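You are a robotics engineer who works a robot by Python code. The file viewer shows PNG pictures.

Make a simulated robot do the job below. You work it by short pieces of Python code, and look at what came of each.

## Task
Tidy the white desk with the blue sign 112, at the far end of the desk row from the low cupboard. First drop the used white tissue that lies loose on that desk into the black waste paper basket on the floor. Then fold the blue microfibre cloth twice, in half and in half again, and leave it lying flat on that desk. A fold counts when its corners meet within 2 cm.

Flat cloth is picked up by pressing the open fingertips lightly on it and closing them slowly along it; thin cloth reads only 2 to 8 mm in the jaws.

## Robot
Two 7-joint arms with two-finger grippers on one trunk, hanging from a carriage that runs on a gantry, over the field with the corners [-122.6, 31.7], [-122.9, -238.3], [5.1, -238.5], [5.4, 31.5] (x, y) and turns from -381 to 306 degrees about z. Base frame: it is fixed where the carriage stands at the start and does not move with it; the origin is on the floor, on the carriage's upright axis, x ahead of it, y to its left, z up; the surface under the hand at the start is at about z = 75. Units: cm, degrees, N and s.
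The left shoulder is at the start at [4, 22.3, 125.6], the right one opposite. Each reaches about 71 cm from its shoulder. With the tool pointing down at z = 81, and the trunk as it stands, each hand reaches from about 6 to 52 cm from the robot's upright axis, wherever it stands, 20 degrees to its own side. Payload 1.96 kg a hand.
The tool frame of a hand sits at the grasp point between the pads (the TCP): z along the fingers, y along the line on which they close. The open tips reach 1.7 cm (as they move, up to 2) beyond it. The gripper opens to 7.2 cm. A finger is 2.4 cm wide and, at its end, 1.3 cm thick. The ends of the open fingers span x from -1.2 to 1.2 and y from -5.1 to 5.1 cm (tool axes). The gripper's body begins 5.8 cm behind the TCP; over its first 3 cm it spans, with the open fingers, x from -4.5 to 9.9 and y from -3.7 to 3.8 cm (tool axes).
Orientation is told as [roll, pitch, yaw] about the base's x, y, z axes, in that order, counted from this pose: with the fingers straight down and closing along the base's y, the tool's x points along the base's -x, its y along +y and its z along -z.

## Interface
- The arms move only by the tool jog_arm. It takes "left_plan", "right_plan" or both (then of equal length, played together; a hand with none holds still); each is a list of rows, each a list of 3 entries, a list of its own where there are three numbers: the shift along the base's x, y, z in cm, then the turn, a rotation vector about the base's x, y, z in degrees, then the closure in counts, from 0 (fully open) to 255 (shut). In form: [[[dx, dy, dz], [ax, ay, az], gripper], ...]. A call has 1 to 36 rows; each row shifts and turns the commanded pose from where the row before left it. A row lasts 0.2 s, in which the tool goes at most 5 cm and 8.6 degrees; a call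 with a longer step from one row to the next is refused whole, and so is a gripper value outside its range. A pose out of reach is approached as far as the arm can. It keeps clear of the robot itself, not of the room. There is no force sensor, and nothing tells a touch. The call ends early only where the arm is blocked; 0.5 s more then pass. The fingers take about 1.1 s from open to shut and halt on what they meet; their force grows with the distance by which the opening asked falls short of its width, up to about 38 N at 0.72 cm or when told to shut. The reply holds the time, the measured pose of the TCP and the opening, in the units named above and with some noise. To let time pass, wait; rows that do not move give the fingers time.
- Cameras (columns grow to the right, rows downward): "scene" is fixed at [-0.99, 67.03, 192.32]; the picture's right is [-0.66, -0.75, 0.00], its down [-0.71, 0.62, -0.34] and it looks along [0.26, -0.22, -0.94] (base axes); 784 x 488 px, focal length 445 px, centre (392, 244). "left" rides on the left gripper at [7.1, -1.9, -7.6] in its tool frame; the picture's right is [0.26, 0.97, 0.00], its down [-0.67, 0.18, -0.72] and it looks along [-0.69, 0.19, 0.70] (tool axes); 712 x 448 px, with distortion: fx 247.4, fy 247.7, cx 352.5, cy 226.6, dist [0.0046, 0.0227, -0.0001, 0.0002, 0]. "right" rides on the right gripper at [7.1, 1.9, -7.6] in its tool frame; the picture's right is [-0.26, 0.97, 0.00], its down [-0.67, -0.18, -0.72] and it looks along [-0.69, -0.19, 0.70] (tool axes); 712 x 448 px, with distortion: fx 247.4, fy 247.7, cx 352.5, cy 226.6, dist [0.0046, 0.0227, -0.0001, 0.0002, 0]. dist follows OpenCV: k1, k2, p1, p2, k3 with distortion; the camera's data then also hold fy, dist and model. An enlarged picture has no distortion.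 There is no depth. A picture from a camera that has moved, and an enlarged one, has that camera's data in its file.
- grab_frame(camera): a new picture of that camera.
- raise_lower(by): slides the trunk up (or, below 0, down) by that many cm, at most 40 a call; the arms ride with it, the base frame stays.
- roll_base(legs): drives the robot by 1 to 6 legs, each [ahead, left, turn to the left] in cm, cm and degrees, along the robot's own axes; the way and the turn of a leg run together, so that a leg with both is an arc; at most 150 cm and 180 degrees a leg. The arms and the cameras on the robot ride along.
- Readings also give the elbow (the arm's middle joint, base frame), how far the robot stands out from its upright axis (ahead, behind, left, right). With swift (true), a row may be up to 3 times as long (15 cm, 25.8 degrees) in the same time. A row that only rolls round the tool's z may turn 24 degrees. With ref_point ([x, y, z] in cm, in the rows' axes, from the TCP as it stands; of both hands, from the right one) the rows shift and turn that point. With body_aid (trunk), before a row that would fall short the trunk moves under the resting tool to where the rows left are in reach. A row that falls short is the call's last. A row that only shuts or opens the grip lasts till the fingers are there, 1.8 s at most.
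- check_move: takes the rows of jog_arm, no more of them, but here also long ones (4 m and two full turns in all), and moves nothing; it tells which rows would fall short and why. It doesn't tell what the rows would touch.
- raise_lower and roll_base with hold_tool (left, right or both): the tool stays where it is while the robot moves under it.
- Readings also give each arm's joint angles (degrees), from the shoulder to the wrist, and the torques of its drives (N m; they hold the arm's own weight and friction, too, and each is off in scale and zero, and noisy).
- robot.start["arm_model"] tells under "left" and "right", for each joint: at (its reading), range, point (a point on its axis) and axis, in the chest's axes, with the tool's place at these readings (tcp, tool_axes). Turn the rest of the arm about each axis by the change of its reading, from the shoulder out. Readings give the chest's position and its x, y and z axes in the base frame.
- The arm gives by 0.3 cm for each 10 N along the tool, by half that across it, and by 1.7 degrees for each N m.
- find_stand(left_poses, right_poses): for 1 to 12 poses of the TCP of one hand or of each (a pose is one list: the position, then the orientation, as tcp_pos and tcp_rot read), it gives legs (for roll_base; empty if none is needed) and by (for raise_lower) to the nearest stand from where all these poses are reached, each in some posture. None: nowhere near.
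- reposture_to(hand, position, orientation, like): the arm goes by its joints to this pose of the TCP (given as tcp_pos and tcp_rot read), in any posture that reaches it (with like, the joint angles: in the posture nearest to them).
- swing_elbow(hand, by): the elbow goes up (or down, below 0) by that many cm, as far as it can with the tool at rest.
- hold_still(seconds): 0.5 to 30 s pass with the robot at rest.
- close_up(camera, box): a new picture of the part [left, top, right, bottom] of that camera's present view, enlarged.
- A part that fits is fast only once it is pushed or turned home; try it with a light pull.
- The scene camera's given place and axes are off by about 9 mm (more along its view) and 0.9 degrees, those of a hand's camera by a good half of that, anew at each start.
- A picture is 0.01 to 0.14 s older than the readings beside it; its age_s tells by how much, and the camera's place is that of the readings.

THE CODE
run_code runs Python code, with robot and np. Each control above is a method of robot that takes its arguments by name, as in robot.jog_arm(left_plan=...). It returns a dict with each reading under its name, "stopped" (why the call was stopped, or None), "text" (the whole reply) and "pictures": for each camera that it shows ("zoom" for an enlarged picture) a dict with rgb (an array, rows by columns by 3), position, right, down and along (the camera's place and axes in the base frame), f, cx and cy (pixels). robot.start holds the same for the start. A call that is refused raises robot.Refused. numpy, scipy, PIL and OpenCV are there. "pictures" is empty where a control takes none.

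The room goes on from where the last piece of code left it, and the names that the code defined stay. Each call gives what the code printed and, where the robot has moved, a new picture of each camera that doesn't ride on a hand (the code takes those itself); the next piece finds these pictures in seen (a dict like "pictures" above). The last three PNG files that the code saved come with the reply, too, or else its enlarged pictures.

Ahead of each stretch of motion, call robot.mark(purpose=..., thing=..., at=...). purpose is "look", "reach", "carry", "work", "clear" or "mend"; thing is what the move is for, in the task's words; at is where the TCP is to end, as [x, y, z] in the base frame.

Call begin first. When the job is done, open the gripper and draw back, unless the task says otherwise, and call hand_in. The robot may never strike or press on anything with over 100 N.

Request:
begin()

```text
The code runs in /workdir/runs/start0.
time_s: 0.0
left_tcp_pos: [20.9, 30.58, 96.89]
left_tcp_rot: [0.0, 0.0, 0.1]
left_gripper_width: 7.2
left_joint angles: [136.9, 18.8, -18.5, 143.8, 0.4, 10.0, -26.0]
left_joint torques: [5.47, -4.73, -0.33, 0.64, -0.01, -0.11, 0.12]
left_elbow: [22.53, 31.52, 141.47]
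right_tcp_pos: [36.7, 1.28, 103.12]
right_tcp_rot: [0.1, 0.1, 0.0]
right_gripper_width: 7.18
right_joint angles: [120.8, -9.9, 51.6, 89.3, 46.1, -30.7, 10.9]
right_joint torques: [9.96, 2.38, 4.46, -1.67, 0.1, -0.1, -0.02]
right_elbow: [26.78, -15.9, 137.08]
trunk travel left (down, up): [-57.9, 26.1]
robot x, y, heading: [0.13, 0.03, -0.1]
stands out: [41.3, 9.4, 37.8, 28.2]
chest position: [0.0, 0.03, 125.63]
chest axes: [[1.0, 0.0, 0.0], [0.0, 1.0, 0.0], [0.0, 0.0, 1.0]]
at 0 s; pictures: scene
```

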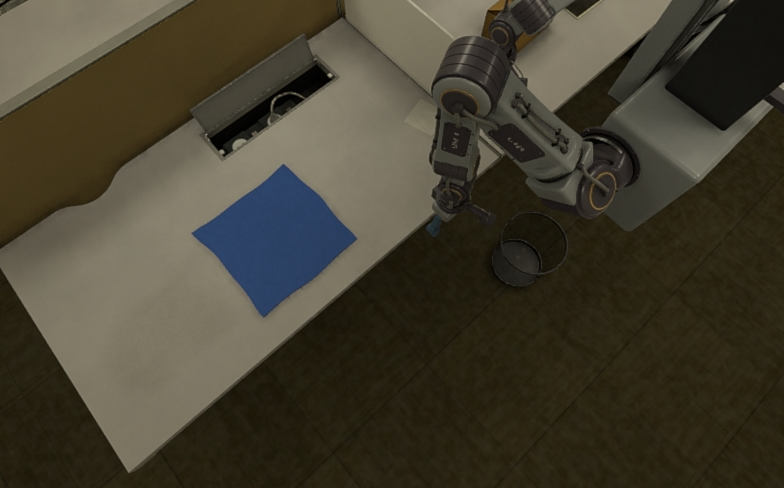

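```python
from PIL import Image
import cv2, json
print(robot.start.keys())
print({k:v for k,v in robot.start.items() if k not in('pictures','text')})
def save(p,name):
    Image.fromarray(p['rgb']).save(name)
P={}
for c in ['left','right']:
    r=robot.grab_frame(camera=c)
    p=r['pictures'][c]; P[c]=p
    print({k:v for k,v in p.items() if k!='rgb'})
    save(p,c+'.png')
r=robot.close_up(camera='scene',box=[340,40,560,200])
p=r['pictures']['zoom'];save(p,'z.png')
print({k:v for k,v in p.items() if k!='rgb'})
```

```text
dict_keys(['stopped', 'text', 'time_s', 'left_tcp_pos', 'left_tcp_rot', 'left_gripper_width', 'left_joint angles', 'left_joint torques', 'left_elbow', 'right_tcp_pos', 'right_tcp_rot', 'right_gripper_width', 'right_joint angles', 'right_joint torques', 'right_elbow', 'trunk travel left (down, up)', 'robot x, y, heading', 'stands out', 'chest position', 'chest axes', 'pictures', 'arm_model'])
{'stopped': None, 'time_s': 0.0, 'left_tcp_pos': [20.9, 30.58, 96.89], 'left_tcp_rot': [0.0, 0.0, 0.1], 'left_gripper_width': 7.2, 'left_joint angles': [136.9, 18.8, -18.5, 143.8, 0.4, 10.0, -26.0], 'left_joint torques': [5.47, -4.73, -0.33, 0.64, -0.01, -0.11, 0.12], 'left_elbow': [22.53, 31.52, 141.47], 'right_tcp_pos': [36.7, 1.28, 103.12], 'right_tcp_rot': [0.1, 0.1, 0.0], 'right_gripper_width': 7.18, 'right_joint angles': [120.8, -9.9, 51.6, 89.3, 46.1, -30.7, 10.9], 'right_joint torques': [9.96, 2.38, 4.46, -1.67, 0.1, -0.1, -0.02], 'right_elbow': [26.78, -15.9, 137.08], 'trunk travel left (down, up)': [-57.9, 26.1], 'robot x, y, heading': [0.13, 0.03, -0.1], 'stands out': [41.3, 9.4, 37.8, 28.2], 'chest position': [0.0, 0.03, 125.63], 'chest axes': [[1.0, 0.0, 0.0], [0.0, 1.0, 0.0], [0.0, 0.0, 1.0]], 'arm_model': {'left': {'at': [136.93, 18.78, -18.48, 143.81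, 0.38, 9.98, -26.04], 'range': [[-66.0, 170.0], [-23.0, 147.0], [-147.0, 147.0], [2.0, 144.0], [-84.0, 84.0], [-115.0, 115.0], [-172.0, 172.0]], 'point': [[4.0, 15.79, 0.0], [4.0, 22.27, 0.0], [9.05, 24.79, 5.41], [22.58, 31.49, 16.02], [21.89, 31.0, -4.55], [20.81, 30.47, -11.39], [20.8, 30.47, -16.89]], 'axis': [[0.0, -1.0, 0.0], [-0.7305, 0.0, 0.6829], [-0.6466, -0.322, -0.6916], [-0.4401, 0.8979, -0.0066], [0.8847, 0.4323, -0.1746], [0.439, -0.8985, 0.0], [0.0012, 0.0006, 1.0]], 'slides': [False, False, False, False, False, False, False], 'tcp': [20.79, 30.46, -28.69], 'tool_axes': [[-1.0, 0.0, 0.0012], [0.0, 1.0, -0.0006], [-0.0012, -0.0006, -1.0]]}, 'right': {'at': [120.79, -9.91, 51.64, 89.34, 46.07, -30.71, 10.9], 'range': [[-66.0, 170.0], [-23.0, 147.0], [-147.0, 147.0], [2.0, 144.0], [-84.0, 84.0], [-115.0, 115.0], [-172.0, 172.0]], 'point': [[4.0, -15.79, 0.0], [4.0, -22.27, 0.0], [10.62, -20.92, 3.94], [26.61, -15.64, 11.47], [33.27, 0.61, 0.73], [36.75, 1.28, -5.24], [36.76, 1.29, -10.74]], 'axis': [[0.0, -1.0, 0.0], [0.5119, 0.0, -0.859], [0.8462, 0.1721, 0.5043], [-0.4932, 0.6113, 0.6189], [-0.8438, -0.1632, -0.5112], [0.1899, -0.9818, 0.0], [0.0007, 0.0002, -1.0]], 'slides': [False, False, False, False, False, False, False], 'tcp': [36.76, 1.29, -22.54], 'tool_axes': [[-1.0, -0.0008, -0.0007], [-0.0008, 1.0, 0.0002], [0.0007, 0.0002, -1.0]]}}}
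{'position': array([ 13.74,  28.59, 104.26]), 'right': array([-2.612e-01,  9.653e-01, -5.000e-04]), 'down': array([0.6747, 0.1829, 0.7151]), 'along': array([ 0.6903,  0.1865, -0.699 ]), 'f': 247.4, 'cx': 352.5, 'cy': 226.6, 'fy': 247.7, 'dist': array([ 0.0046,  0.0227, -0.0001,  0.0002,  0.    ]), 'model': 'radial', 'age_s': 0.051}
{'position': array([ 29.7 ,   3.14, 110.54]), 'right': array([2.622e-01, 9.651e-01, 7.000e-04]), 'down': array([ 0.6732, -0.1835,  0.7163]), 'along': array([ 0.6914, -0.1873, -0.6978]), 'f': 247.4, 'cx': 352.5, 'cy': 226.6, 'fy': 247.7, 'dist': array([ 0.0046,  0.0227, -0.0001,  0.0002,  0.    ]), 'model': 'radial', 'age_s': 0.037}
{'position': array([ -0.99,  67.03, 192.32]), 'right': array([-0.6607, -0.7506,  0.    ]), 'down': array([-0.7059,  0.6213, -0.3401]), 'along': array([ 0.2553, -0.2247, -0.9404]), 'f': 1358.4, 'cx': 215.1, 'cy': 622.2, 'age_s': 0.035}
at 0 s; pictures: left.png, right.png, z.png
```

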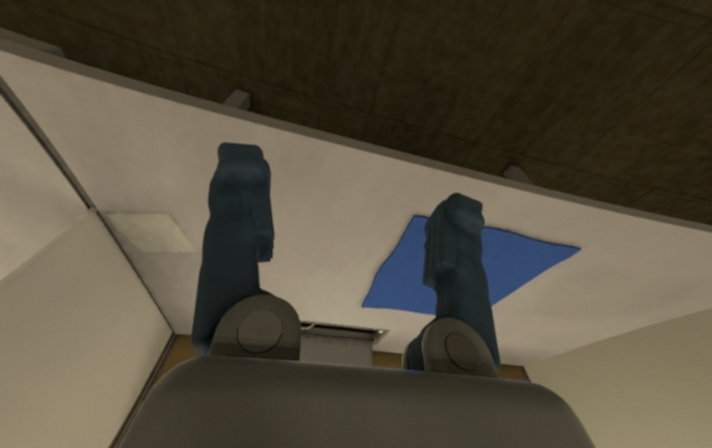

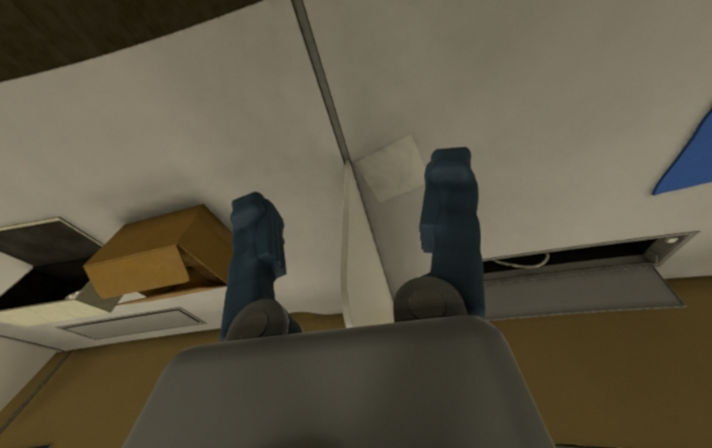

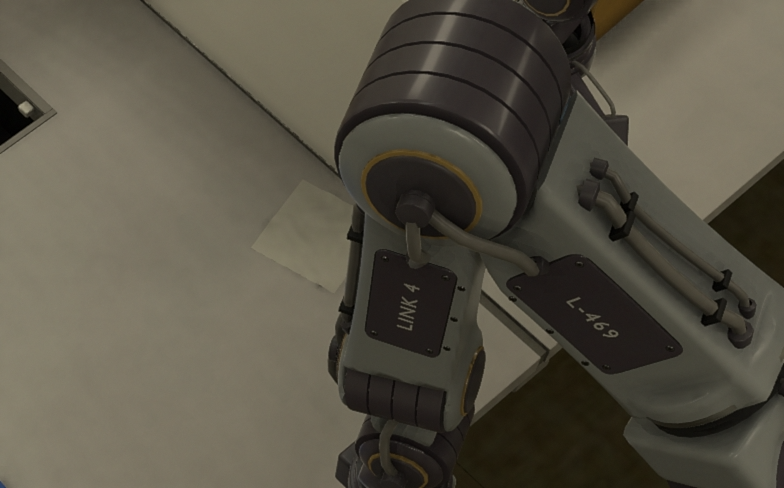

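```python
def ray(p,u,v):
    x=(u-p['cx'])/p['f']; y=(v-p['cy'])/p.get('fy',p['f'])
    if 'dist' in p and p['dist'] is not None:
        K=np.array([[p['f'],0,p['cx']],[0,p.get('fy',p['f']),p['cy']],[0,0,1]])
        x,y=cv2.undistortPoints(np.array([[[u,v]]],float),K,np.array(p['dist']))[0,0]
    d=np.array(p['along'])+x*np.array(p['right'])+y*np.array(p['down'])
    return np.array(p['position'],float),d/np.linalg.norm(d)
def onz(p,u,v,z=75):
    o,d=ray(p,u,v); return o+d*(z-o[2])/d[2]
def proj(p,X):
    X=np.array(X,float)-p['position']
    c=np.array([X@p['right'],X@p['down'],X@p['along']])
    K=np.array([[p['f'],0,p['cx']],[0,p.get('fy',p['f']),p['cy']],[0,0,1]])
    return cv2.projectPoints(c.reshape(1,3),np.zeros(3),np.zeros(3),K,np.array(p.get('dist',np.zeros(5)),float))[0][0,0]
def tri(*obs):
    A=np.zeros((3,3));b=np.zeros(3);rs=[]
    for p,u,v in obs:
        o,d=ray(p,u,v);M=np.eye(3)-np.outer(d,d);A+=M;b+=M@o;rs.append((o,M))
    X=np.linalg.solve(A,b)
    return X,[round(float(np.linalg.norm(M@(X-o))),2) for o,M in rs]
def zoom(cam,box,name=None):
    r=robot.close_up(camera=cam,box=box);p=r['pictures']['zoom']
    if name: save(p,name)
    return p
np.set_printoptions(precision=2,suppress=True)
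S=robot.start['pictures']['scene']
for n,(u,v) in dict(c1=(283,164),c2=(357,239),c3=(264,317),c4=(192,233),deskcorner=(129,472),deskR=(501,156),back=(343,18),backL=(0,265)).items():
    print(n,onz(S,u,v))
print('basket bottom',onz(S,516,263,0))
for z in (25,30,35,40): print('rim',z,onz(S,534,243,z),onz(S,501,243,z),onz(S,567,243,z))
Z1=zoom('scene',[170,140,390,340],'z1.png')
Z2=zoom('right',[320,110,460,220],'z2.png')
Z3=zoom('scene',[460,190,600,300],'z3.png')
```

```text
c1 [71.56 46.67 75.  ]
c2 [38.49 45.4  75.  ]
c3 [37.81 77.96 75.  ]
c4 [70.69 79.24 75.  ]
deskcorner [ 28.91 123.51  75.  ]
deskR [30.33 -4.33 75.  ]
back [103.85  -2.85  75.  ]
backL [ 97.57 124.09  75.  ]
basket bottom [  7.32 -14.97   0.  ]
rim 25 [  7.24 -15.84  25.  ] [15.96 -5.94 25.  ] [ -1.47 -25.75  25.  ]
rim 30 [  7.   -13.37  30.  ] [15.45 -3.76 30.  ] [ -1.46 -22.97  30.  ]
rim 35 [  6.75 -10.89  35.  ] [14.95 -1.58 35.  ] [ -1.44 -20.2   35.  ]
rim 40 [ 6.51 -8.41 40.  ] [14.44  0.6  40.  ] [ -1.43 -17.43  40.  ]
at 0 s; pictures: z1.png, z2.png, z3.png
```

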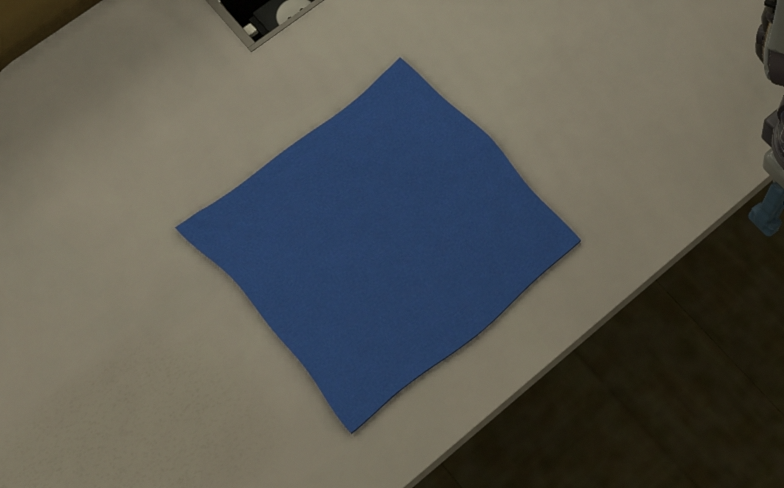

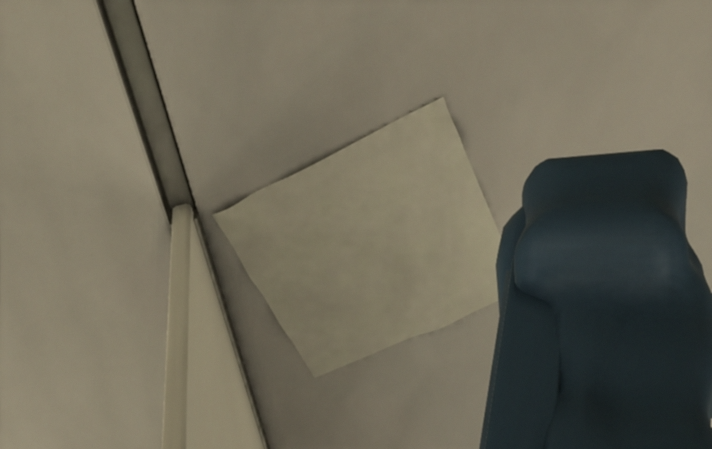

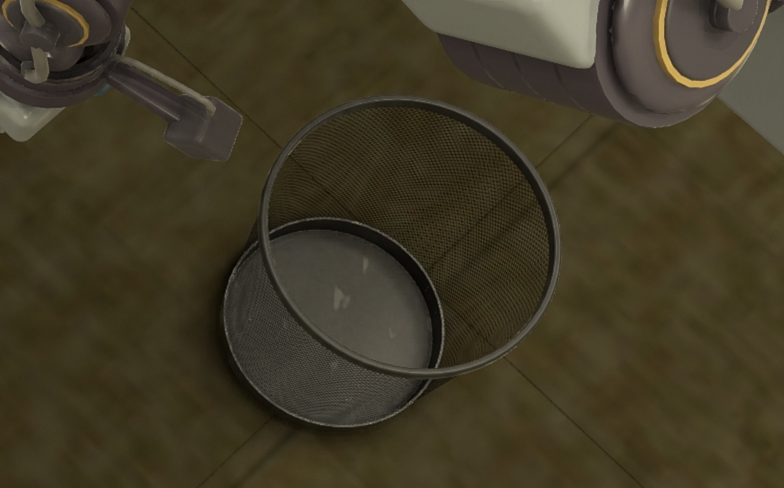

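```python
Z0=zoom('scene',[340,40,560,200])
ZL=zoom('left',[70,180,230,280],'zl.png')
for n,(u,v) in dict(a=(214,213),b=(443,97),d=(315,377),divfoot=(185,210),gap=(115,0)).items(): print(n,onz(Z2,u,v))
for n,(u,v) in dict(d=(302,179),c=(251,247),b=(333,294)).items(): print('scene',n,onz(Z0,u,v))
print(tri((Z2,315,377),(Z0,302,179)))
print(tri((Z2,443,97),(Z0,333,294)))
for n,(u,v) in dict(c1=(401,57),c2=(581,241),c3=(352,433),c4=(176,228)).items(): print(n,onz(Z1,u,v))
L=P['left'];R=P['right']
print(tri((L,362,306),(Z1,401,57),(R,653,194)))
print(tri((L,414,215),(Z1,581,241)))
print(tri((L,581,249),(Z1,352,433)))
for n,(u,v) in dict(c1=(362,306),c2=(414,215),c3=(581,249)).items(): print('L',n,onz(L,u,v))
print('R c1',onz(R,653,194))
Z4=zoom('scene',[0,0,392,244],'z4.png')
Z5=zoom('scene',[392,0,784,244],'z5.png')
```

```text
a [50.6  -2.05 75.  ]
b [48.18  7.19 75.  ]
d [60.01  0.24 75.  ]
divfoot [50.17 -3.12 75.  ]
gap [41.82 -3.21 75.  ]
scene d [61.72 -0.22 75.  ]
scene c [59.    9.35 75.  ]
scene b [49.38  6.89 75.  ]
(array([61.47, -0.14, 74.22]), [0.67, 0.67])
(array([48.75,  7.14, 75.1 ]), [0.55, 0.55])
c1 [71.61 46.38 75.  ]
c2 [38.46 45.26 75.  ]
c3 [37.79 78.12 75.  ]
c4 [70.68 79.43 75.  ]
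(array([71.5 , 46.6 , 74.43]), [0.41, 0.49, 0.23])
(array([38.24, 45.4 , 74.57]), [0.4, 0.4])
(array([37.59, 78.16, 75.01]), [0.19, 0.19])
L c1 [69.55 46.16 75.  ]
L c2 [37.46 45.28 75.  ]
L c3 [37.37 78.14 75.  ]
R c1 [70.83 46.21 75.  ]
at 0 s; pictures: zl.png, z4.png, z5.png
```

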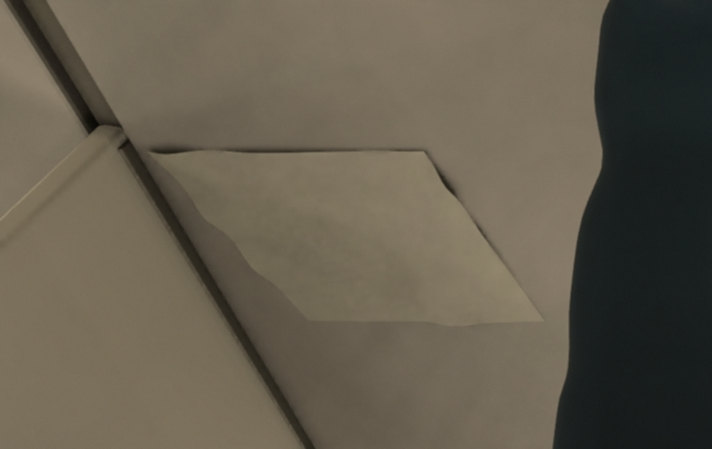

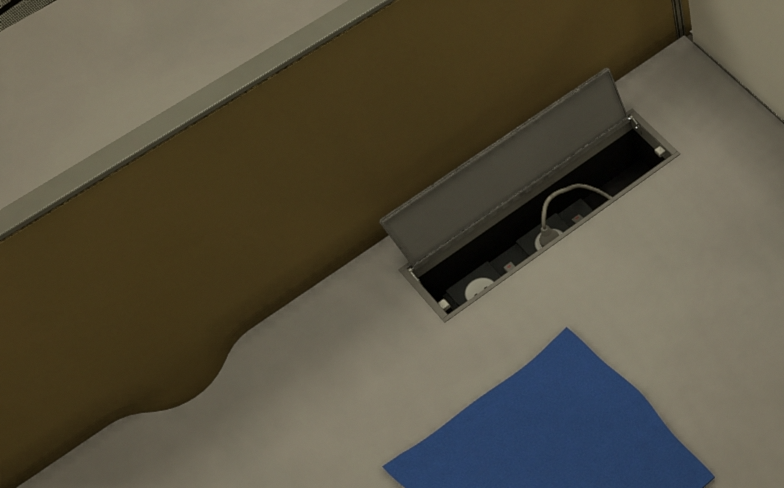

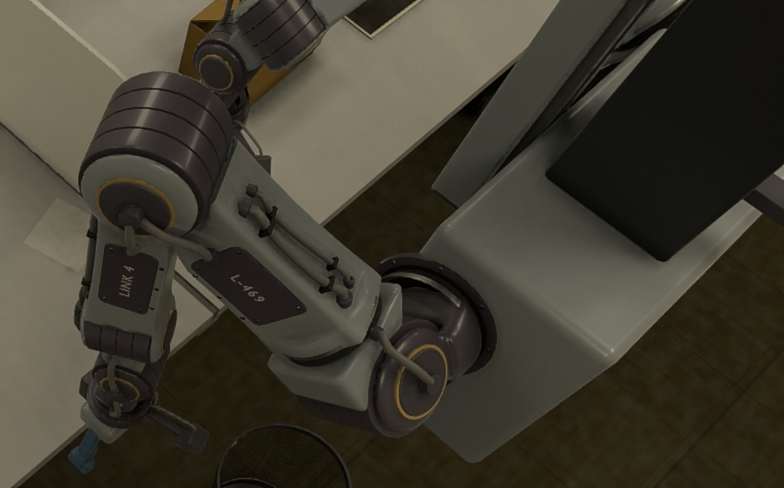

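```python
def ony(p,u,v,y):
    o,d=ray(p,u,v); return o+d*(y-o[1])/d[1]
print('divider top',ony(Z5,13,0,-3.3),ony(Z5,125,80,-3.3))
# basket circle fits
from scipy.optimize import least_squares
rim=[(400,97),(559,245),(420,377),(261,222),(300,130),(510,140),(520,340),(300,322)]
bot=[(222,312),(330,429),(443,335),(325,217),(250,390),(410,400),(410,255)]
def circ(pts,z):
    X=np.array([onz(Z3,u,v,z)[:2] for u,v in pts])
    r=least_squares(lambda q:np.linalg.norm(X-q[:2],axis=1)-q[2],[7,-14,10]);return r.x,np.abs(r.fun).max()
print('bottom',circ(bot,0.5),circ(bot,1.5))
for z in (24,26,28,30,32): print(z,circ(rim,z))
from scipy.spatial.transform import Rotation as Ro
AM=robot.start['arm_model']
def fk(hand,q):
    m=AM[hand];T=np.eye(4);pts=[];axs=[]
    for i in range(7):
        a=np.array(m['axis'][i],float);a/=np.linalg.norm(a);p=np.array(m['point'][i],float)
        pts.append(T[:3,:3]@p+T[:3,3]);axs.append(T[:3,:3]@a)
        Rr=Ro.from_rotvec(a*np.radians(q[i]-m['at'][i])).as_matrix()
        M=np.eye(4);M[:3,:3]=Rr;M[:3,3]=p-Rr@p;T=T@M
    tcp=T[:3,:3]@np.array(m['tcp'])+T[:3,3];A=T[:3,:3]@np.array(m['tool_axes']).T
    return tcp,A,np.array(pts)
R0=np.diag([-1.,1,-1])
def rotm(rpy): return Ro.from_euler('xyz',rpy,degrees=True).as_matrix()@R0
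print(fk('right',[0,0,0,2,0,0,0]))
print(robot.find_stand(right_poses=[[54,5,76,0,0,-90],[7,-14.5,38,0,0,-90]])['text'])
Z6=zoom('right',[280,140,440,340],'z6.png')
Z7=zoom('left',[0,150,360,448],'z7.png')
```

```text
divider top [ 76.22  -3.3  100.25] [ 54.61  -3.3  102.53]
bottom (array([  7.46, -15.08,  11.25]), np.float64(0.2773051333987997)) (array([  7.42, -14.65,  11.19]), np.float64(0.27585947832754343))
24 (array([  7.48, -16.5 ,  13.53]), np.float64(0.18987242464248588))
26 (array([  7.38, -15.51,  13.37]), np.float64(0.18761639337007807))
28 (array([  7.28, -14.51,  13.21]), np.float64(0.18536028792678216))
30 (array([  7.18, -13.52,  13.05]), np.float64(0.18310413001146486))
32 (array([  7.08, -12.53,  12.89]), np.float64(0.18084807046090745))
(array([  2.45, -22.25, -70.77]), array([[-1.  ,  0.  , -0.03],
       [ 0.  ,  1.  ,  0.  ],
       [ 0.03,  0.  , -1.  ]]), array([[  4.  , -15.79,   0.  ],
       [  4.  , -22.27,   0.  ],
       [  4.  , -22.27,  -7.82],
       [  1.23, -22.26, -26.06],
       [  3.3 , -22.26, -46.54],
       [  3.05, -22.26, -53.48],
       [  2.86, -22.25, -58.97]]))
legs: [[5.06, 7.54, 0.0], [0.0, 0.0, 15.0]]
by: -30.0
at 0 s; pictures: scene, z6.png, z7.png
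```

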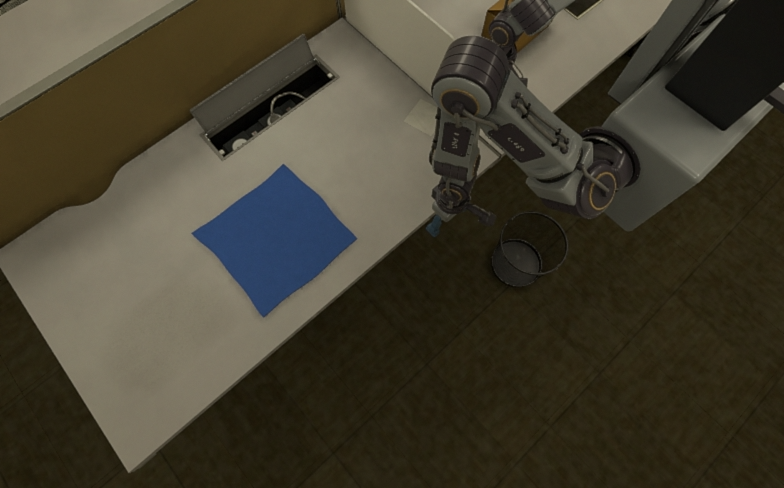

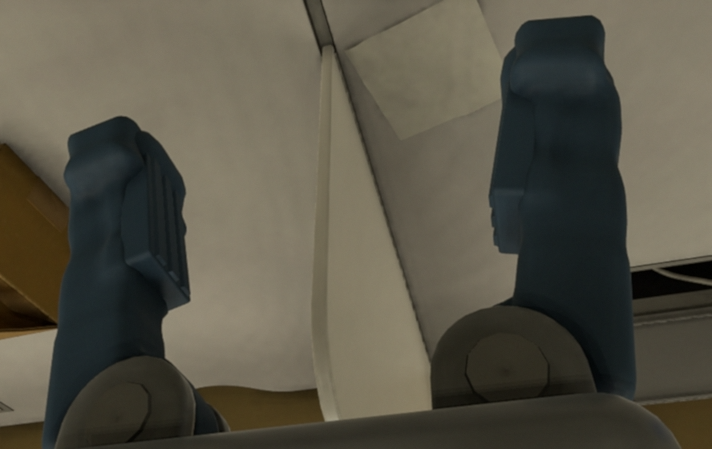

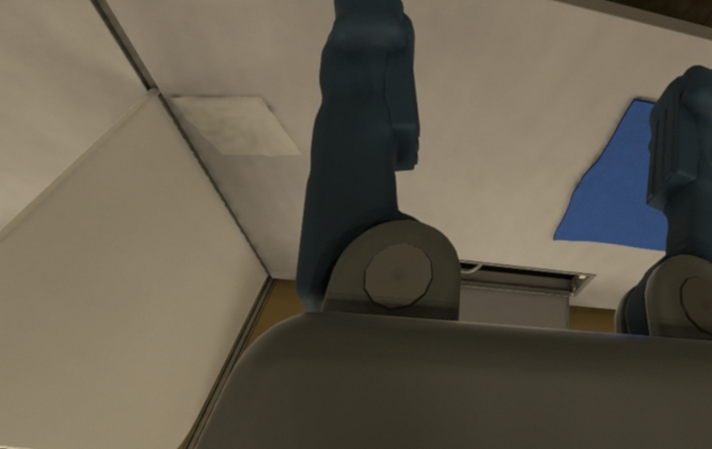

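```python
from scipy.interpolate import CubicSpline, PchipInterpolator
from scipy.spatial.transform import Slerp
ST=dict(robot.start)
GR={'left':0,'right':0}
def upd(r,show=True):
    global ST
    ST=r
    if show:
        print('t',r['time_s'],'stopped',r['stopped'],'base',r['robot x, y, heading'],'chest',r['chest position'])
        for h in('left','right'):
            print(h,r[h+'_tcp_pos'],r[h+'_tcp_rot'],'w',r[h+'_gripper_width'],'q',r[h+'_joint angles'],'el',r[h+'_elbow'],'tq',r[h+'_joint torques'])
    return r
def cnt(w): return int(round(np.clip(255*(1-w/7.2),0,255)))
def RR(rpy): return Ro.from_euler('xyz',rpy,degrees=True)
def path(hand,wps,n,start=None,ease=True):
    """wps: list of (pos, Rotation or rpy or None, grip or None); smooth rows, n of them"""
    p0,r0=(np.array(ST[hand+'_tcp_pos'],float),RR(ST[hand+'_tcp_rot'])) if start is None else (np.array(start[0],float),start[1] if isinstance(start[1],Ro) else RR(start[1]))
    ps=[p0];rs=[r0];gs=[GR[hand]]
    for p,r,g in wps:
        ps.append(np.array(p,float));rs.append(rs[-1] if r is None else (r if isinstance(r,Ro) else RR(r)));gs.append(gs[-1] if g is None else g)
    d=[max(np.linalg.norm(ps[i+1]-ps[i]),np.degrees((rs[i+1]*rs[i].inv()).magnitude())*5/8.6,1e-3) for i in range(len(ps)-1)]
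    s=np.r_[0,np.cumsum(d)]/sum(d)
    t=np.linspace(0,1,n+1)
    if ease and n>=4:
        k=max(1,min(3,n//3));v=np.ones(n);v[:k]=np.arange(1,k+1)/(k+1);v[-k:]=np.arange(k,0,-1)/(k+1);t=np.r_[0,np.cumsum(v)]/v.sum();t[-1]=1
    s[-1]=1
    Pp=PchipInterpolator(s,np.array(ps))(t);Rs=Slerp(s,Ro.concatenate(rs))(np.clip(t,0,1));G=np.interp(t,s,gs)
    return [[(Pp[i+1]-Pp[i]).tolist(),np.degrees((Rs[i+1]*Rs[i].inv()).as_rotvec()).tolist(),int(round(G[i+1]))] for i in range(n)]
def mx(rows): return round(max(np.linalg.norm(r[0]) for r in rows),2),round(max(np.linalg.norm(r[1]) for r in rows),2)
def jog(l=None,r=None,show=True,**k):
    a={}
    if l is not None:a['left_plan']=l
    if r is not None:a['right_plan']=r
    out=robot.jog_arm(**a,**k)
    if l is not None:GR['left']=l[-1][2]
    if r is not None:GR['right']=r[-1][2]
    return upd(out,show)
def chk(l=None,r=None):
    a={}
    if l is not None:a['left_plan']=l;print('L step',mx(l))
    if r is not None:a['right_plan']=r;print('R step',mx(r))
    o=robot.check_move(**a);print(o['text']);return o
def frame(c,name=None):
    p=robot.grab_frame(camera=c)['pictures'][c]
    if name:save(p,name)
    return p
robot.mark(purpose='reach',thing='used white tissue',at=[53.8,4.5,77])
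r=upd(robot.roll_base(legs=[[5.1,31.3,0]],hold_tool='right'))
print(r['text'])
L1=frame('left','left.png')
```

```text
t 6.9 stopped None base [5.02, 31.5, -0.3] chest [5.09, 31.58, 125.61]
left [26.04, 61.85, 96.82] [-0.1, 0.0, -0.3] w 7.2 q [136.8, 18.8, -18.4, 143.8, 0.4, 10.1, -26.1] el [27.8, 63.1, 141.81] tq [4.95, -5.17, -0.03, 0.89, 0.01, -0.04, 0.11]
right [36.75, 1.36, 103.09] [0.0, 0.1, -0.2] w 7.18 q [144.0, 42.8, 16.7, 124.5, 46.0, -15.1, -27.2] el [22.44, -8.08, 139.86] tq [7.86, -3.08, 4.57, -0.8, 0.11, -0.04, -0.01]
time_s: 6.9
left_tcp_pos: [26.04, 61.85, 96.82]
left_tcp_rot: [-0.1, 0.0, -0.3]
left_gripper_width: 7.2
left_joint angles: [136.8, 18.8, -18.4, 143.8, 0.4, 10.1, -26.1]
left_joint torques: [4.95, -5.17, -0.03, 0.89, 0.01, -0.04, 0.11]
left_elbow: [27.8, 63.1, 141.81]
right_tcp_pos: [36.75, 1.36, 103.09]
right_tcp_rot: [0.0, 0.1, -0.2]
right_gripper_width: 7.18
right_joint angles: [144.0, 42.8, 16.7, 124.5, 46.0, -15.1, -27.2]
right_joint torques: [7.86, -3.08, 4.57, -0.8, 0.11, -0.04, -0.01]
right_elbow: [22.44, -8.08, 139.86]
trunk travel left (down, up): [-57.9, 26.1]
robot x, y, heading: [5.02, 31.5, -0.3]
stands out: [36.3, 9.4, 37.8, 46.8]
chest position: [5.09, 31.58, 125.61]
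chest axes: [[1.0, -0.0045, 0.0], [0.0045, 1.0, -0.0001], [0.0, 0.0001, 1.0]]
at 7 s; pictures: scene, left.png
```

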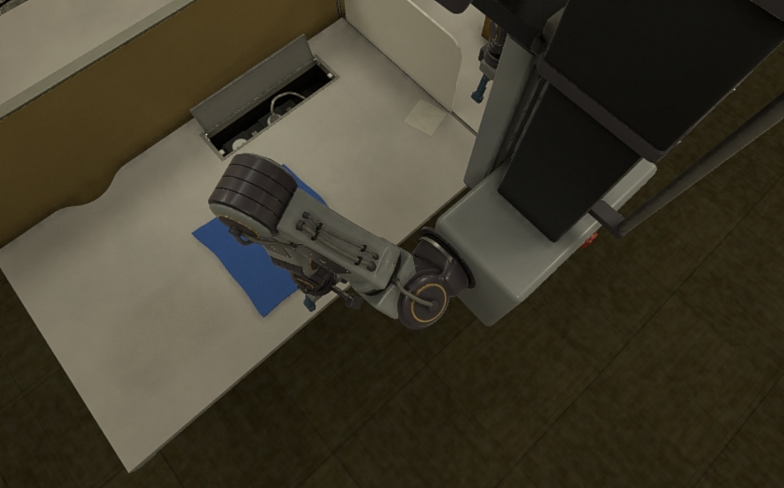

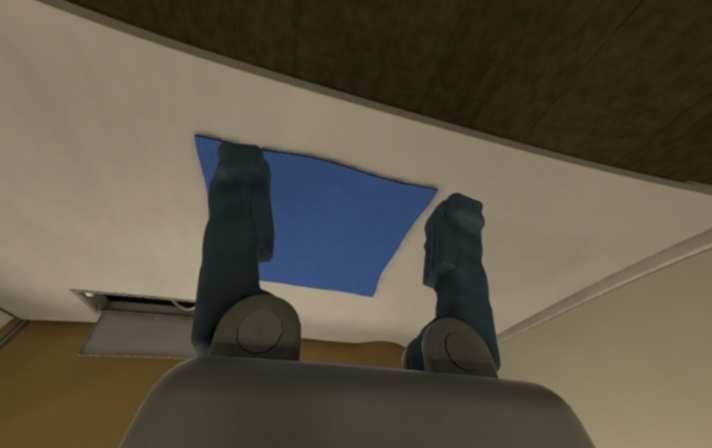

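```python
ZT=zoom('scene',[370,0,510,150],'zt.png')
ZL1=zoom('left',[170,110,470,310],'zl1.png')
ZS=zoom('left',[440,200,712,448],'zs.png')
print(tri((L,414,215),(L1,194,134)),tri((L,581,249),(L1,438,189)))
```

```text
(array([37.26, 45.11, 75.3 ]), [0.03, 0.03]) (array([37.2 , 77.91, 75.11]), [0.07, 0.07])
at 7 s; pictures: zt.png, zl1.png, zs.png
```

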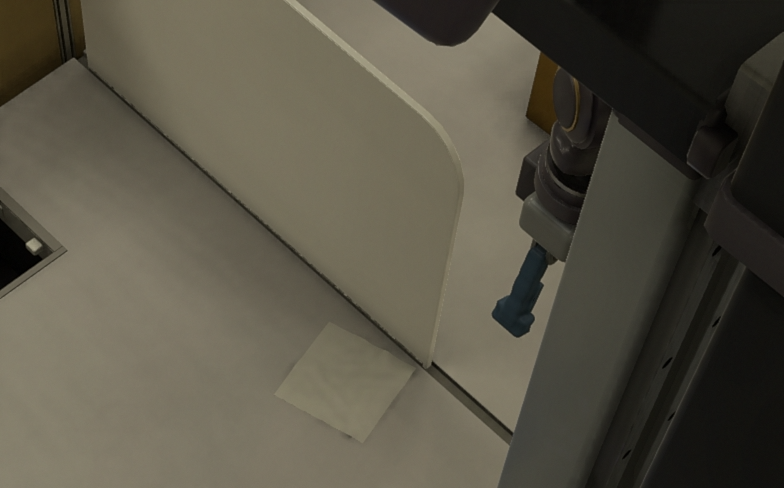

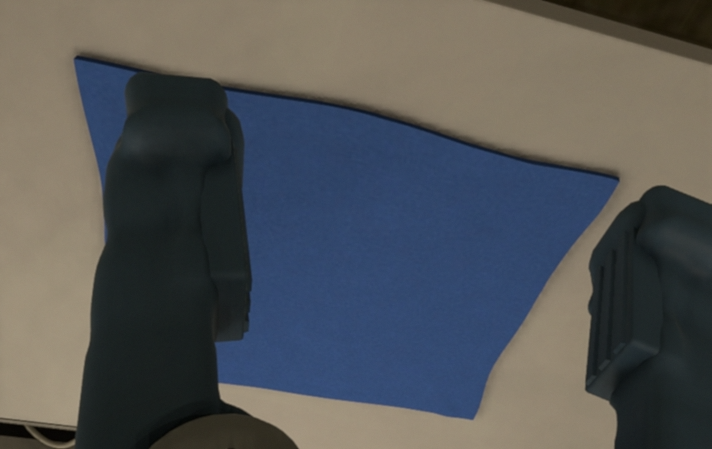

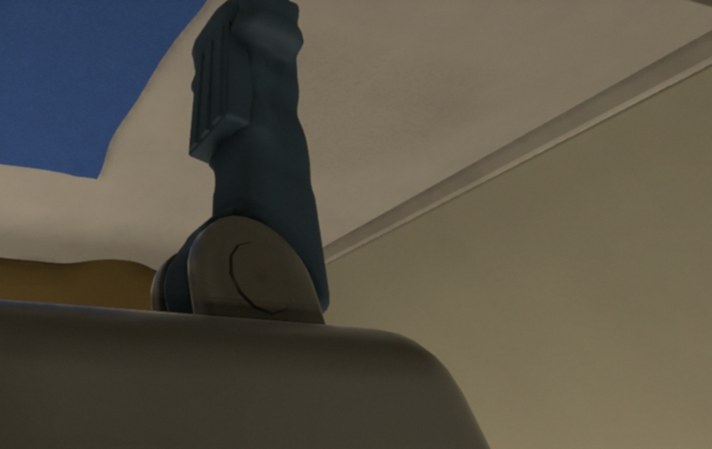

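```python
for n,(u,v) in dict(a=(415,370),b=(363,443),c=(275,393),d=(329,323),foot=(428,368)).items(): print(n,onz(ZT,u,v))
print('div',ony(ZT,461,185,-3),ony(ZT,425,115,-3),ony(ZT,292,2,-3))
rr=path('right',[([44,4.2,103],[0,0,0],cnt(5.6)),([53.8,4.8,103],None,cnt(5.0))],7)
ll=path('left',[([35,72,96.8],[0,0,0],0)],7)
chk(ll,rr)
jog(ll,rr)
R1=frame('right','right.png');L2=frame('left','left.png')
```

```text
a [52.03 -2.62 75.  ]
b [49.35  6.73 75.  ]
c [58.99  9.24 75.  ]
d [61.52 -0.1  75.  ]
foot [51.37 -3.72 75.  ]
div [51.23 -3.   99.61] [ 56.03  -3.   103.2 ] [ 71.65  -3.   103.26]
L step (np.float64(2.71), np.float64(0.06))
R step (np.float64(3.51), np.float64(0.1))
every row is in reach
t 9.2 stopped None base [5.02, 31.5, -0.3] chest [5.1, 31.59, 125.61]
left [35.11, 72.11, 97.01] [0.0, 0.0, -0.3] w 7.2 q [134.2, 25.4, -25.5, 114.2, -2.3, -15.0, -34.7] el [27.28, 66.14, 139.74] tq [6.77, -8.06, -0.56, -2.0, -0.05, -0.02, 0.12]
right [53.82, 4.85, 103.0] [0.0, -0.1, 0.1] w 5.02 q [118.4, 16.8, 23.6, 72.4, 39.5, -41.3, -31.6] el [32.46, 2.68, 135.08] tq [11.65, -1.05, 2.27, -2.61, 0.05, -0.09, -0.03]
at 9 s; pictures: scene, right.png, left.png
```

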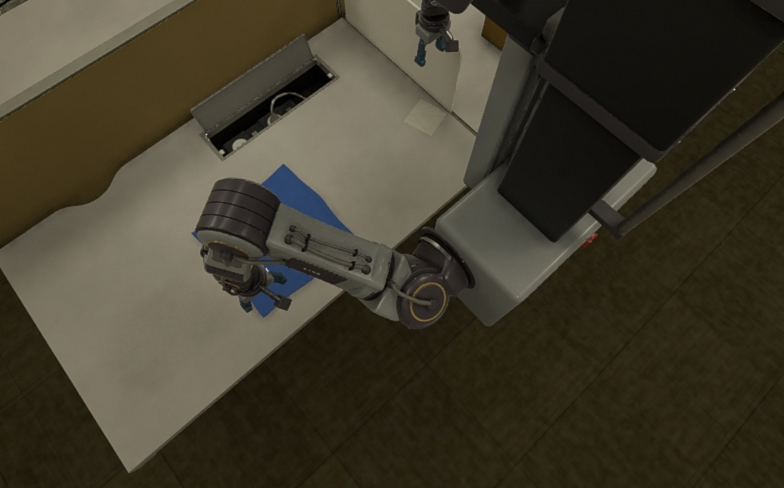

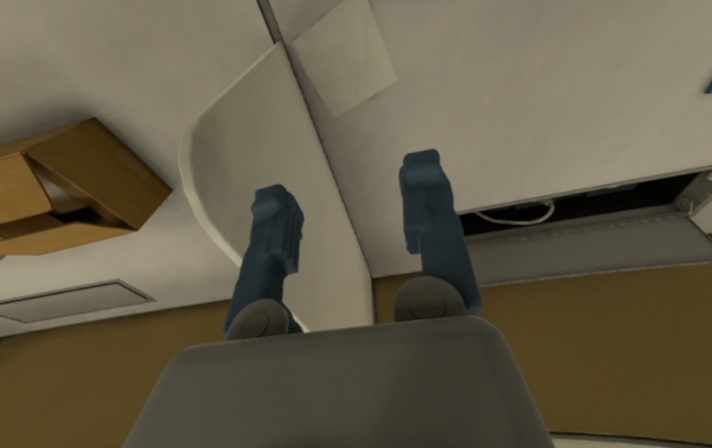

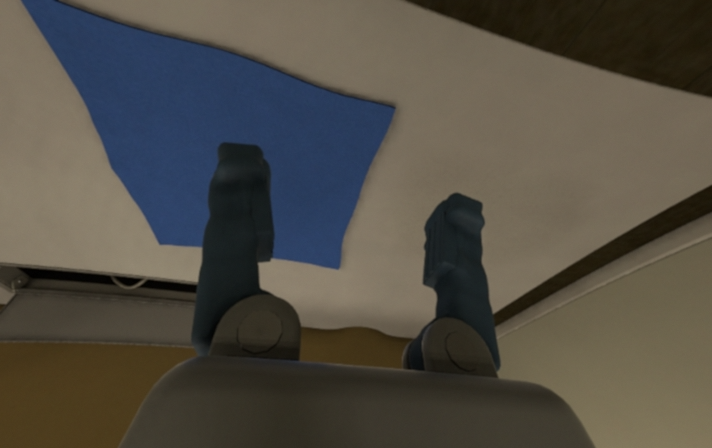

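```python
ZR1=zoom('right',[250,0,450,126],'zr1.png')
def world(hand):
    t,A,pts=fk(hand,ST[hand+'_joint angles']);C=np.array(ST['chest axes']).T;c=np.array(ST['chest position'])
    return C@t+c,pts@C.T+c
print(world('right'))
print(tri((Z2,214,213),(R1,292,42)),tri((Z2,315,377),(R1,334,118)),onz(R1,398,79),onz(R1,281,42))
print('divider',tri((R1,182,140),(ZT,461,185)))
ZW=zoom('scene',[380,0,500,75],'zw.png')
```

```text
(array([ 53.8 ,   4.84, 102.93]), array([[  9.03,  15.78, 125.61],
       [  9.  ,   9.3 , 125.61],
       [ 15.58,   7.02, 129.17],
       [ 32.41,   2.73, 135.39],
       [ 49.85,   7.24, 125.44],
       [ 53.76,   4.83, 120.23],
       [ 53.78,   4.84, 114.73]]))
(array([50.71, -1.91, 74.73]), [0.18, 0.18]) (array([60.11,  0.26, 74.87]), [0.03, 0.03]) [57.59  9.68 75.  ] [50.32 -2.89 75.  ]
divider (array([ 49.12,  -0.01, 103.  ]), [0.35, 0.35])
at 9 s; pictures: zr1.png, zw.png
```

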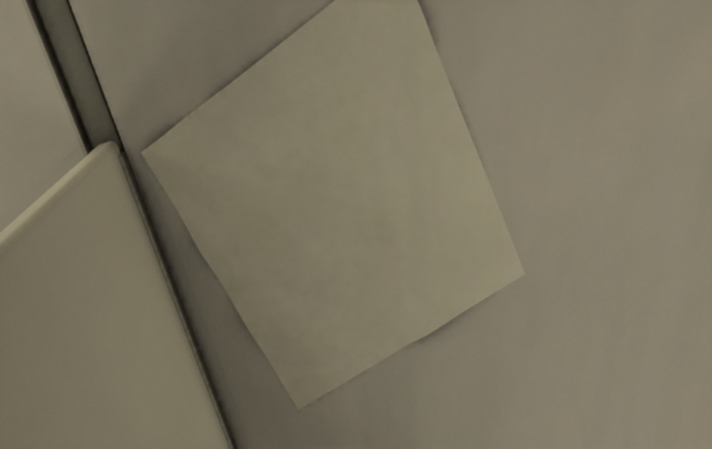

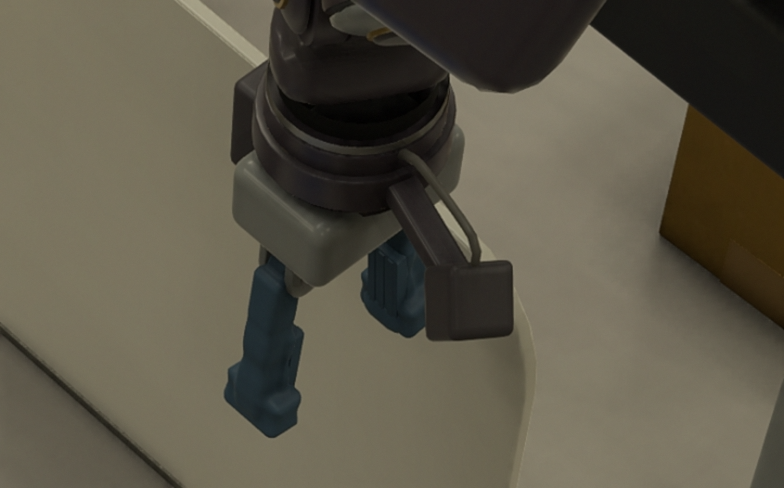

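```python
print([proj(R1,[50.3,-2.9,z]) for z in (75,85,95,98)],[proj(R1,[x,-2.9,103]) for x in (55,58,62)])
assert abs(proj(R1,[50.3,-2.9,95])[0]-200)<40
r=upd(robot.raise_lower(by=-22,hold_tool='left'))
R2=frame('right','right.png')
```

```text
[array([280.87,  41.84]), array([258.49,  65.45]), array([215.13, 110.4 ]), array([192.8, 133.2])] [array([215.15, 264.56]), array([247.95, 293.15]), array([279.41, 320.73])]
t 12.9 stopped None base [5.02, 31.5, -0.3] chest [5.17, 31.52, 103.64]
left [35.0, 72.13, 96.86] [0.0, -0.1, -0.3] w 7.2 q [169.8, 6.6, -35.5, 114.9, -1.0, -53.0, -35.2] el [15.85, 58.36, 128.57] tq [4.73, -7.9, -0.49, -5.72, -0.14, -0.11, 0.16]
right [53.85, 4.74, 81.03] [0.0, -0.1, 0.1] w 5.0 q [118.2, 17.2, 24.6, 72.2, 40.9, -41.0, -32.5] el [32.49, 2.49, 113.12] tq [12.45, -0.48, 2.68, -2.03, 0.07, -0.01, -0.04]
at 13 s; pictures: scene, right.png
```

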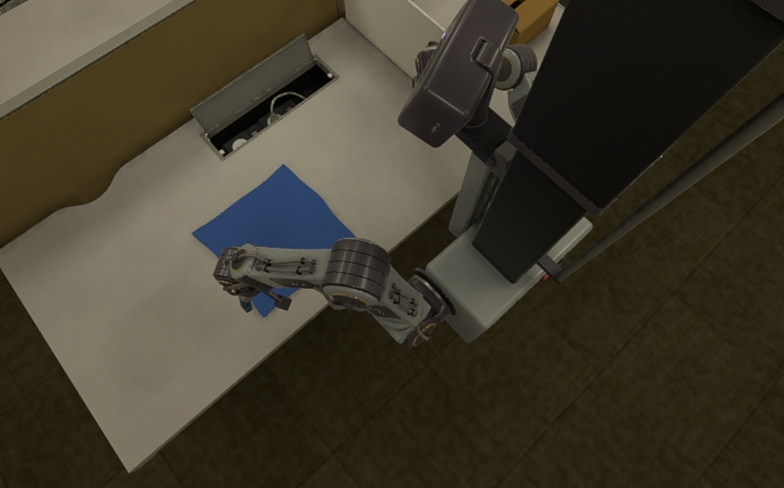

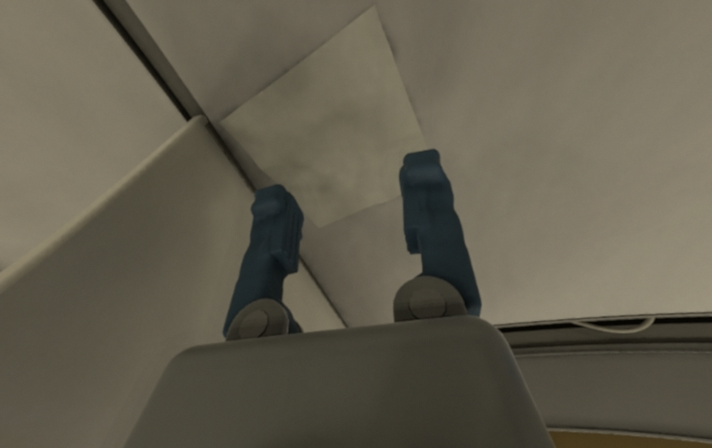

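```python
ZR2=zoom('right',[180,0,500,240],'zr2.png')
print(tri((Z2,214,213),(ZR1,141,152),(R2,219,122)))
print(tri((Z2,315,377),(ZR1,299,409),(R2,320,228)))
print(tri((Z2,443,97),(R2,375,5)))
ZF=zoom('right',[220,130,500,306],'zf.png')
# finger tips in the tool frame
def totool(hand,X):
    return rotm(ST[hand+'_tcp_rot']).T@(np.array(X)-ST[hand+'_tcp_pos'])
def fromtool(hand,x):
    return rotm(ST[hand+'_tcp_rot'])@np.array(x,float)+ST[hand+'_tcp_pos']
for x in ([1.2,2.5,1.9],[1.2,3.8,1.9],[1.2,-2.5,1.9],[1.2,-3.8,1.9]): print(x,proj(ZF,fromtool('right',x)))
```

```text
(array([50.62, -2.09, 74.75]), [0.11, 0.15, 0.26])
(array([60.29,  0.19, 74.42]), [0.17, 0.02, 0.16])
(array([47.88,  7.16, 75.56]), [0.03, 0.03])
[1.2, 2.5, 1.9] [467.39  78.61]
[1.2, 3.8, 1.9] [547.4   59.78]
[1.2, -2.5, 1.9] [191.53 143.56]
[1.2, -3.8, 1.9] [127.07 158.73]
at 13 s; pictures: zr2.png, zf.png
```

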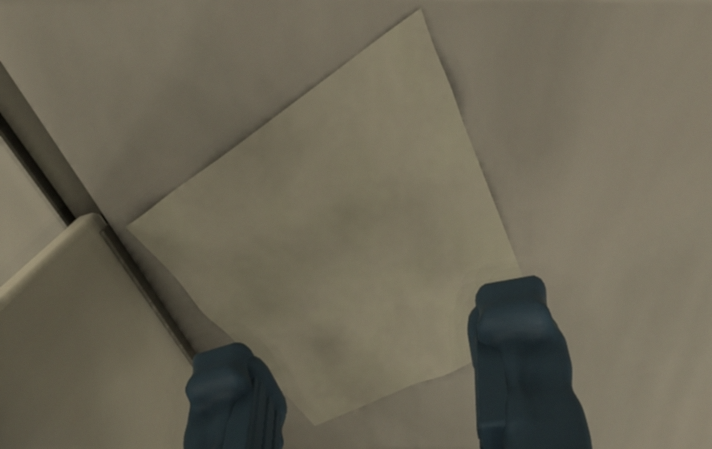

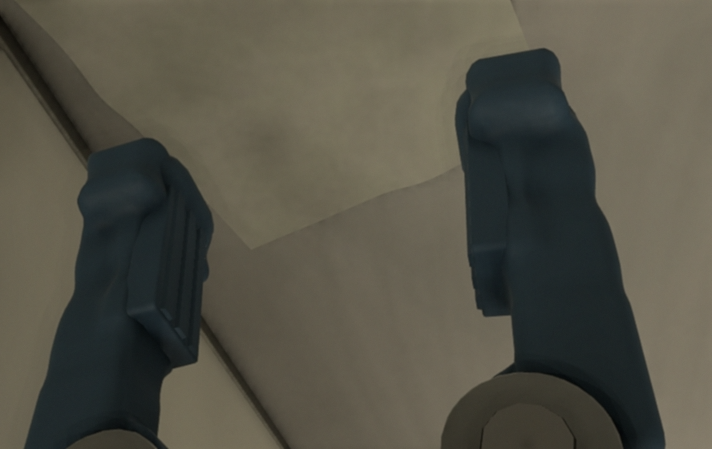

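```python
def jac(hand,st=None):
    st=st or ST
    q=np.array(st[hand+'_joint angles'],float);t0,A0,_=fk(hand,q);C=np.array(st['chest axes']).T;J=[]
    for i in range(7):
        d=q.copy();d[i]+=0.01;J.append(C@(fk(hand,d)[0]-t0)/np.radians(0.01)/100)
    return np.array(J)   # 7x3, m
def fz(hand,base):
    J=jac(hand)[:4,2];d=(np.array(ST[hand+'_joint torques'])-base)[:4]
    return round(float(-(J@d)/(J@J)),1)
g=GR['right']
rows=path('right',[([54.0,4.3,77.5],[0,0,0],g)],4)
jog(r=rows,show=False)
base=np.array(ST['right_joint torques']);zc=77.5
print(ST['right_tcp_pos'],base)
for i in range(6):
    jog(r=[[[0,0,-0.2],[0,0,0],g]],show=False);zc-=0.2
    f=fz('right',base);print(round(zc,2),ST['right_tcp_pos'],ST['right_tcp_rot'],ST['right_joint torques'],'F',f,ST['time_s'])
    if f>2.5:break
R3=frame('right');ZF=zoom('right',[200,60,520,280],'zf.png')
```

```text
[53.92, 4.4, 77.45] [12.33 -0.89  2.63 -2.5   0.04  0.   -0.01]
77.3 [53.88, 4.33, 77.06] [0.0, -0.1, 0.1] [12.12, -1.23, 2.76, -2.18, 0.05, 0.02, 0.04] F 0.6 14.8
77.1 [53.93, 4.32, 77.14] [0.0, -0.1, 0.1] [12.28, -1.19, 2.07, -2.18, 0.02, -0.03, -0.02] F 0.5 15.3
76.9 [53.95, 4.32, 77.12] [0.0, -0.2, 0.0] [9.6, -1.04, 1.46, -1.61, -0.02, 0.21, -0.05] F 6.1 15.8
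at 16 s; pictures: scene, zf.png
```

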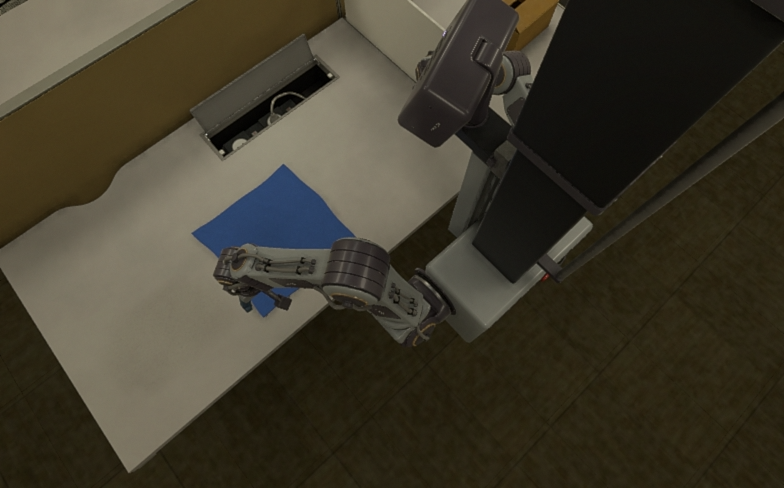

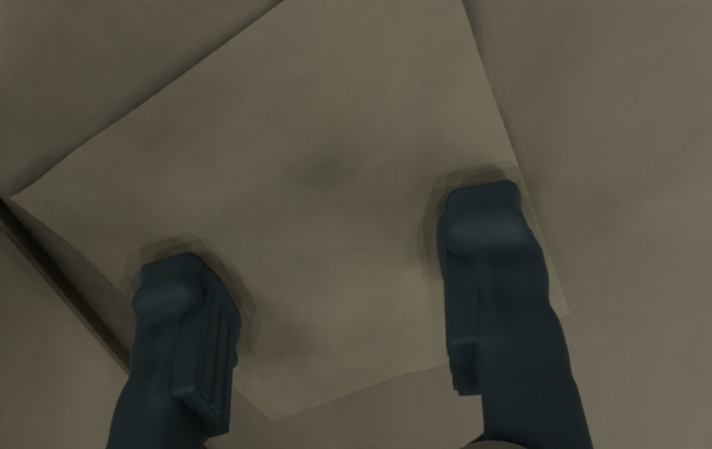

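```python
rows=[[[0,0,0],[0,0,0],int(round(x))] for x in np.linspace(GR['right'],255,9)[1:]]
jog(r=rows);print('F',fz('right',base))
ZF=zoom('right',[200,60,520,280],'zf.png')
```

```text
t 47.2 stopped None base [5.02, 31.5, -0.3] chest [5.19, 31.51, 103.66]
left [35.06, 72.02, 96.84] [0.0, 0.0, -0.3] w 7.2 q [169.7, 6.6, -35.5, 115.0, -1.0, -52.9, -35.2] el [16.2, 58.2, 128.4] tq [4.92, -7.63, -0.43, -5.59, -0.02, -0.09, 0.15]
right [54.04, 4.24, 76.9] [0.0, -0.3, -0.3] w 0.16 q [111.8, 17.3, 24.2, 69.2, 37.5, -37.8, -31.9] el [33.42, 2.62, 110.63] tq [12.13, -0.87, 2.46, -1.89, 0.04, -0.1, -0.01]
F 0.9
at 48 s; pictures: scene, zf.png
```

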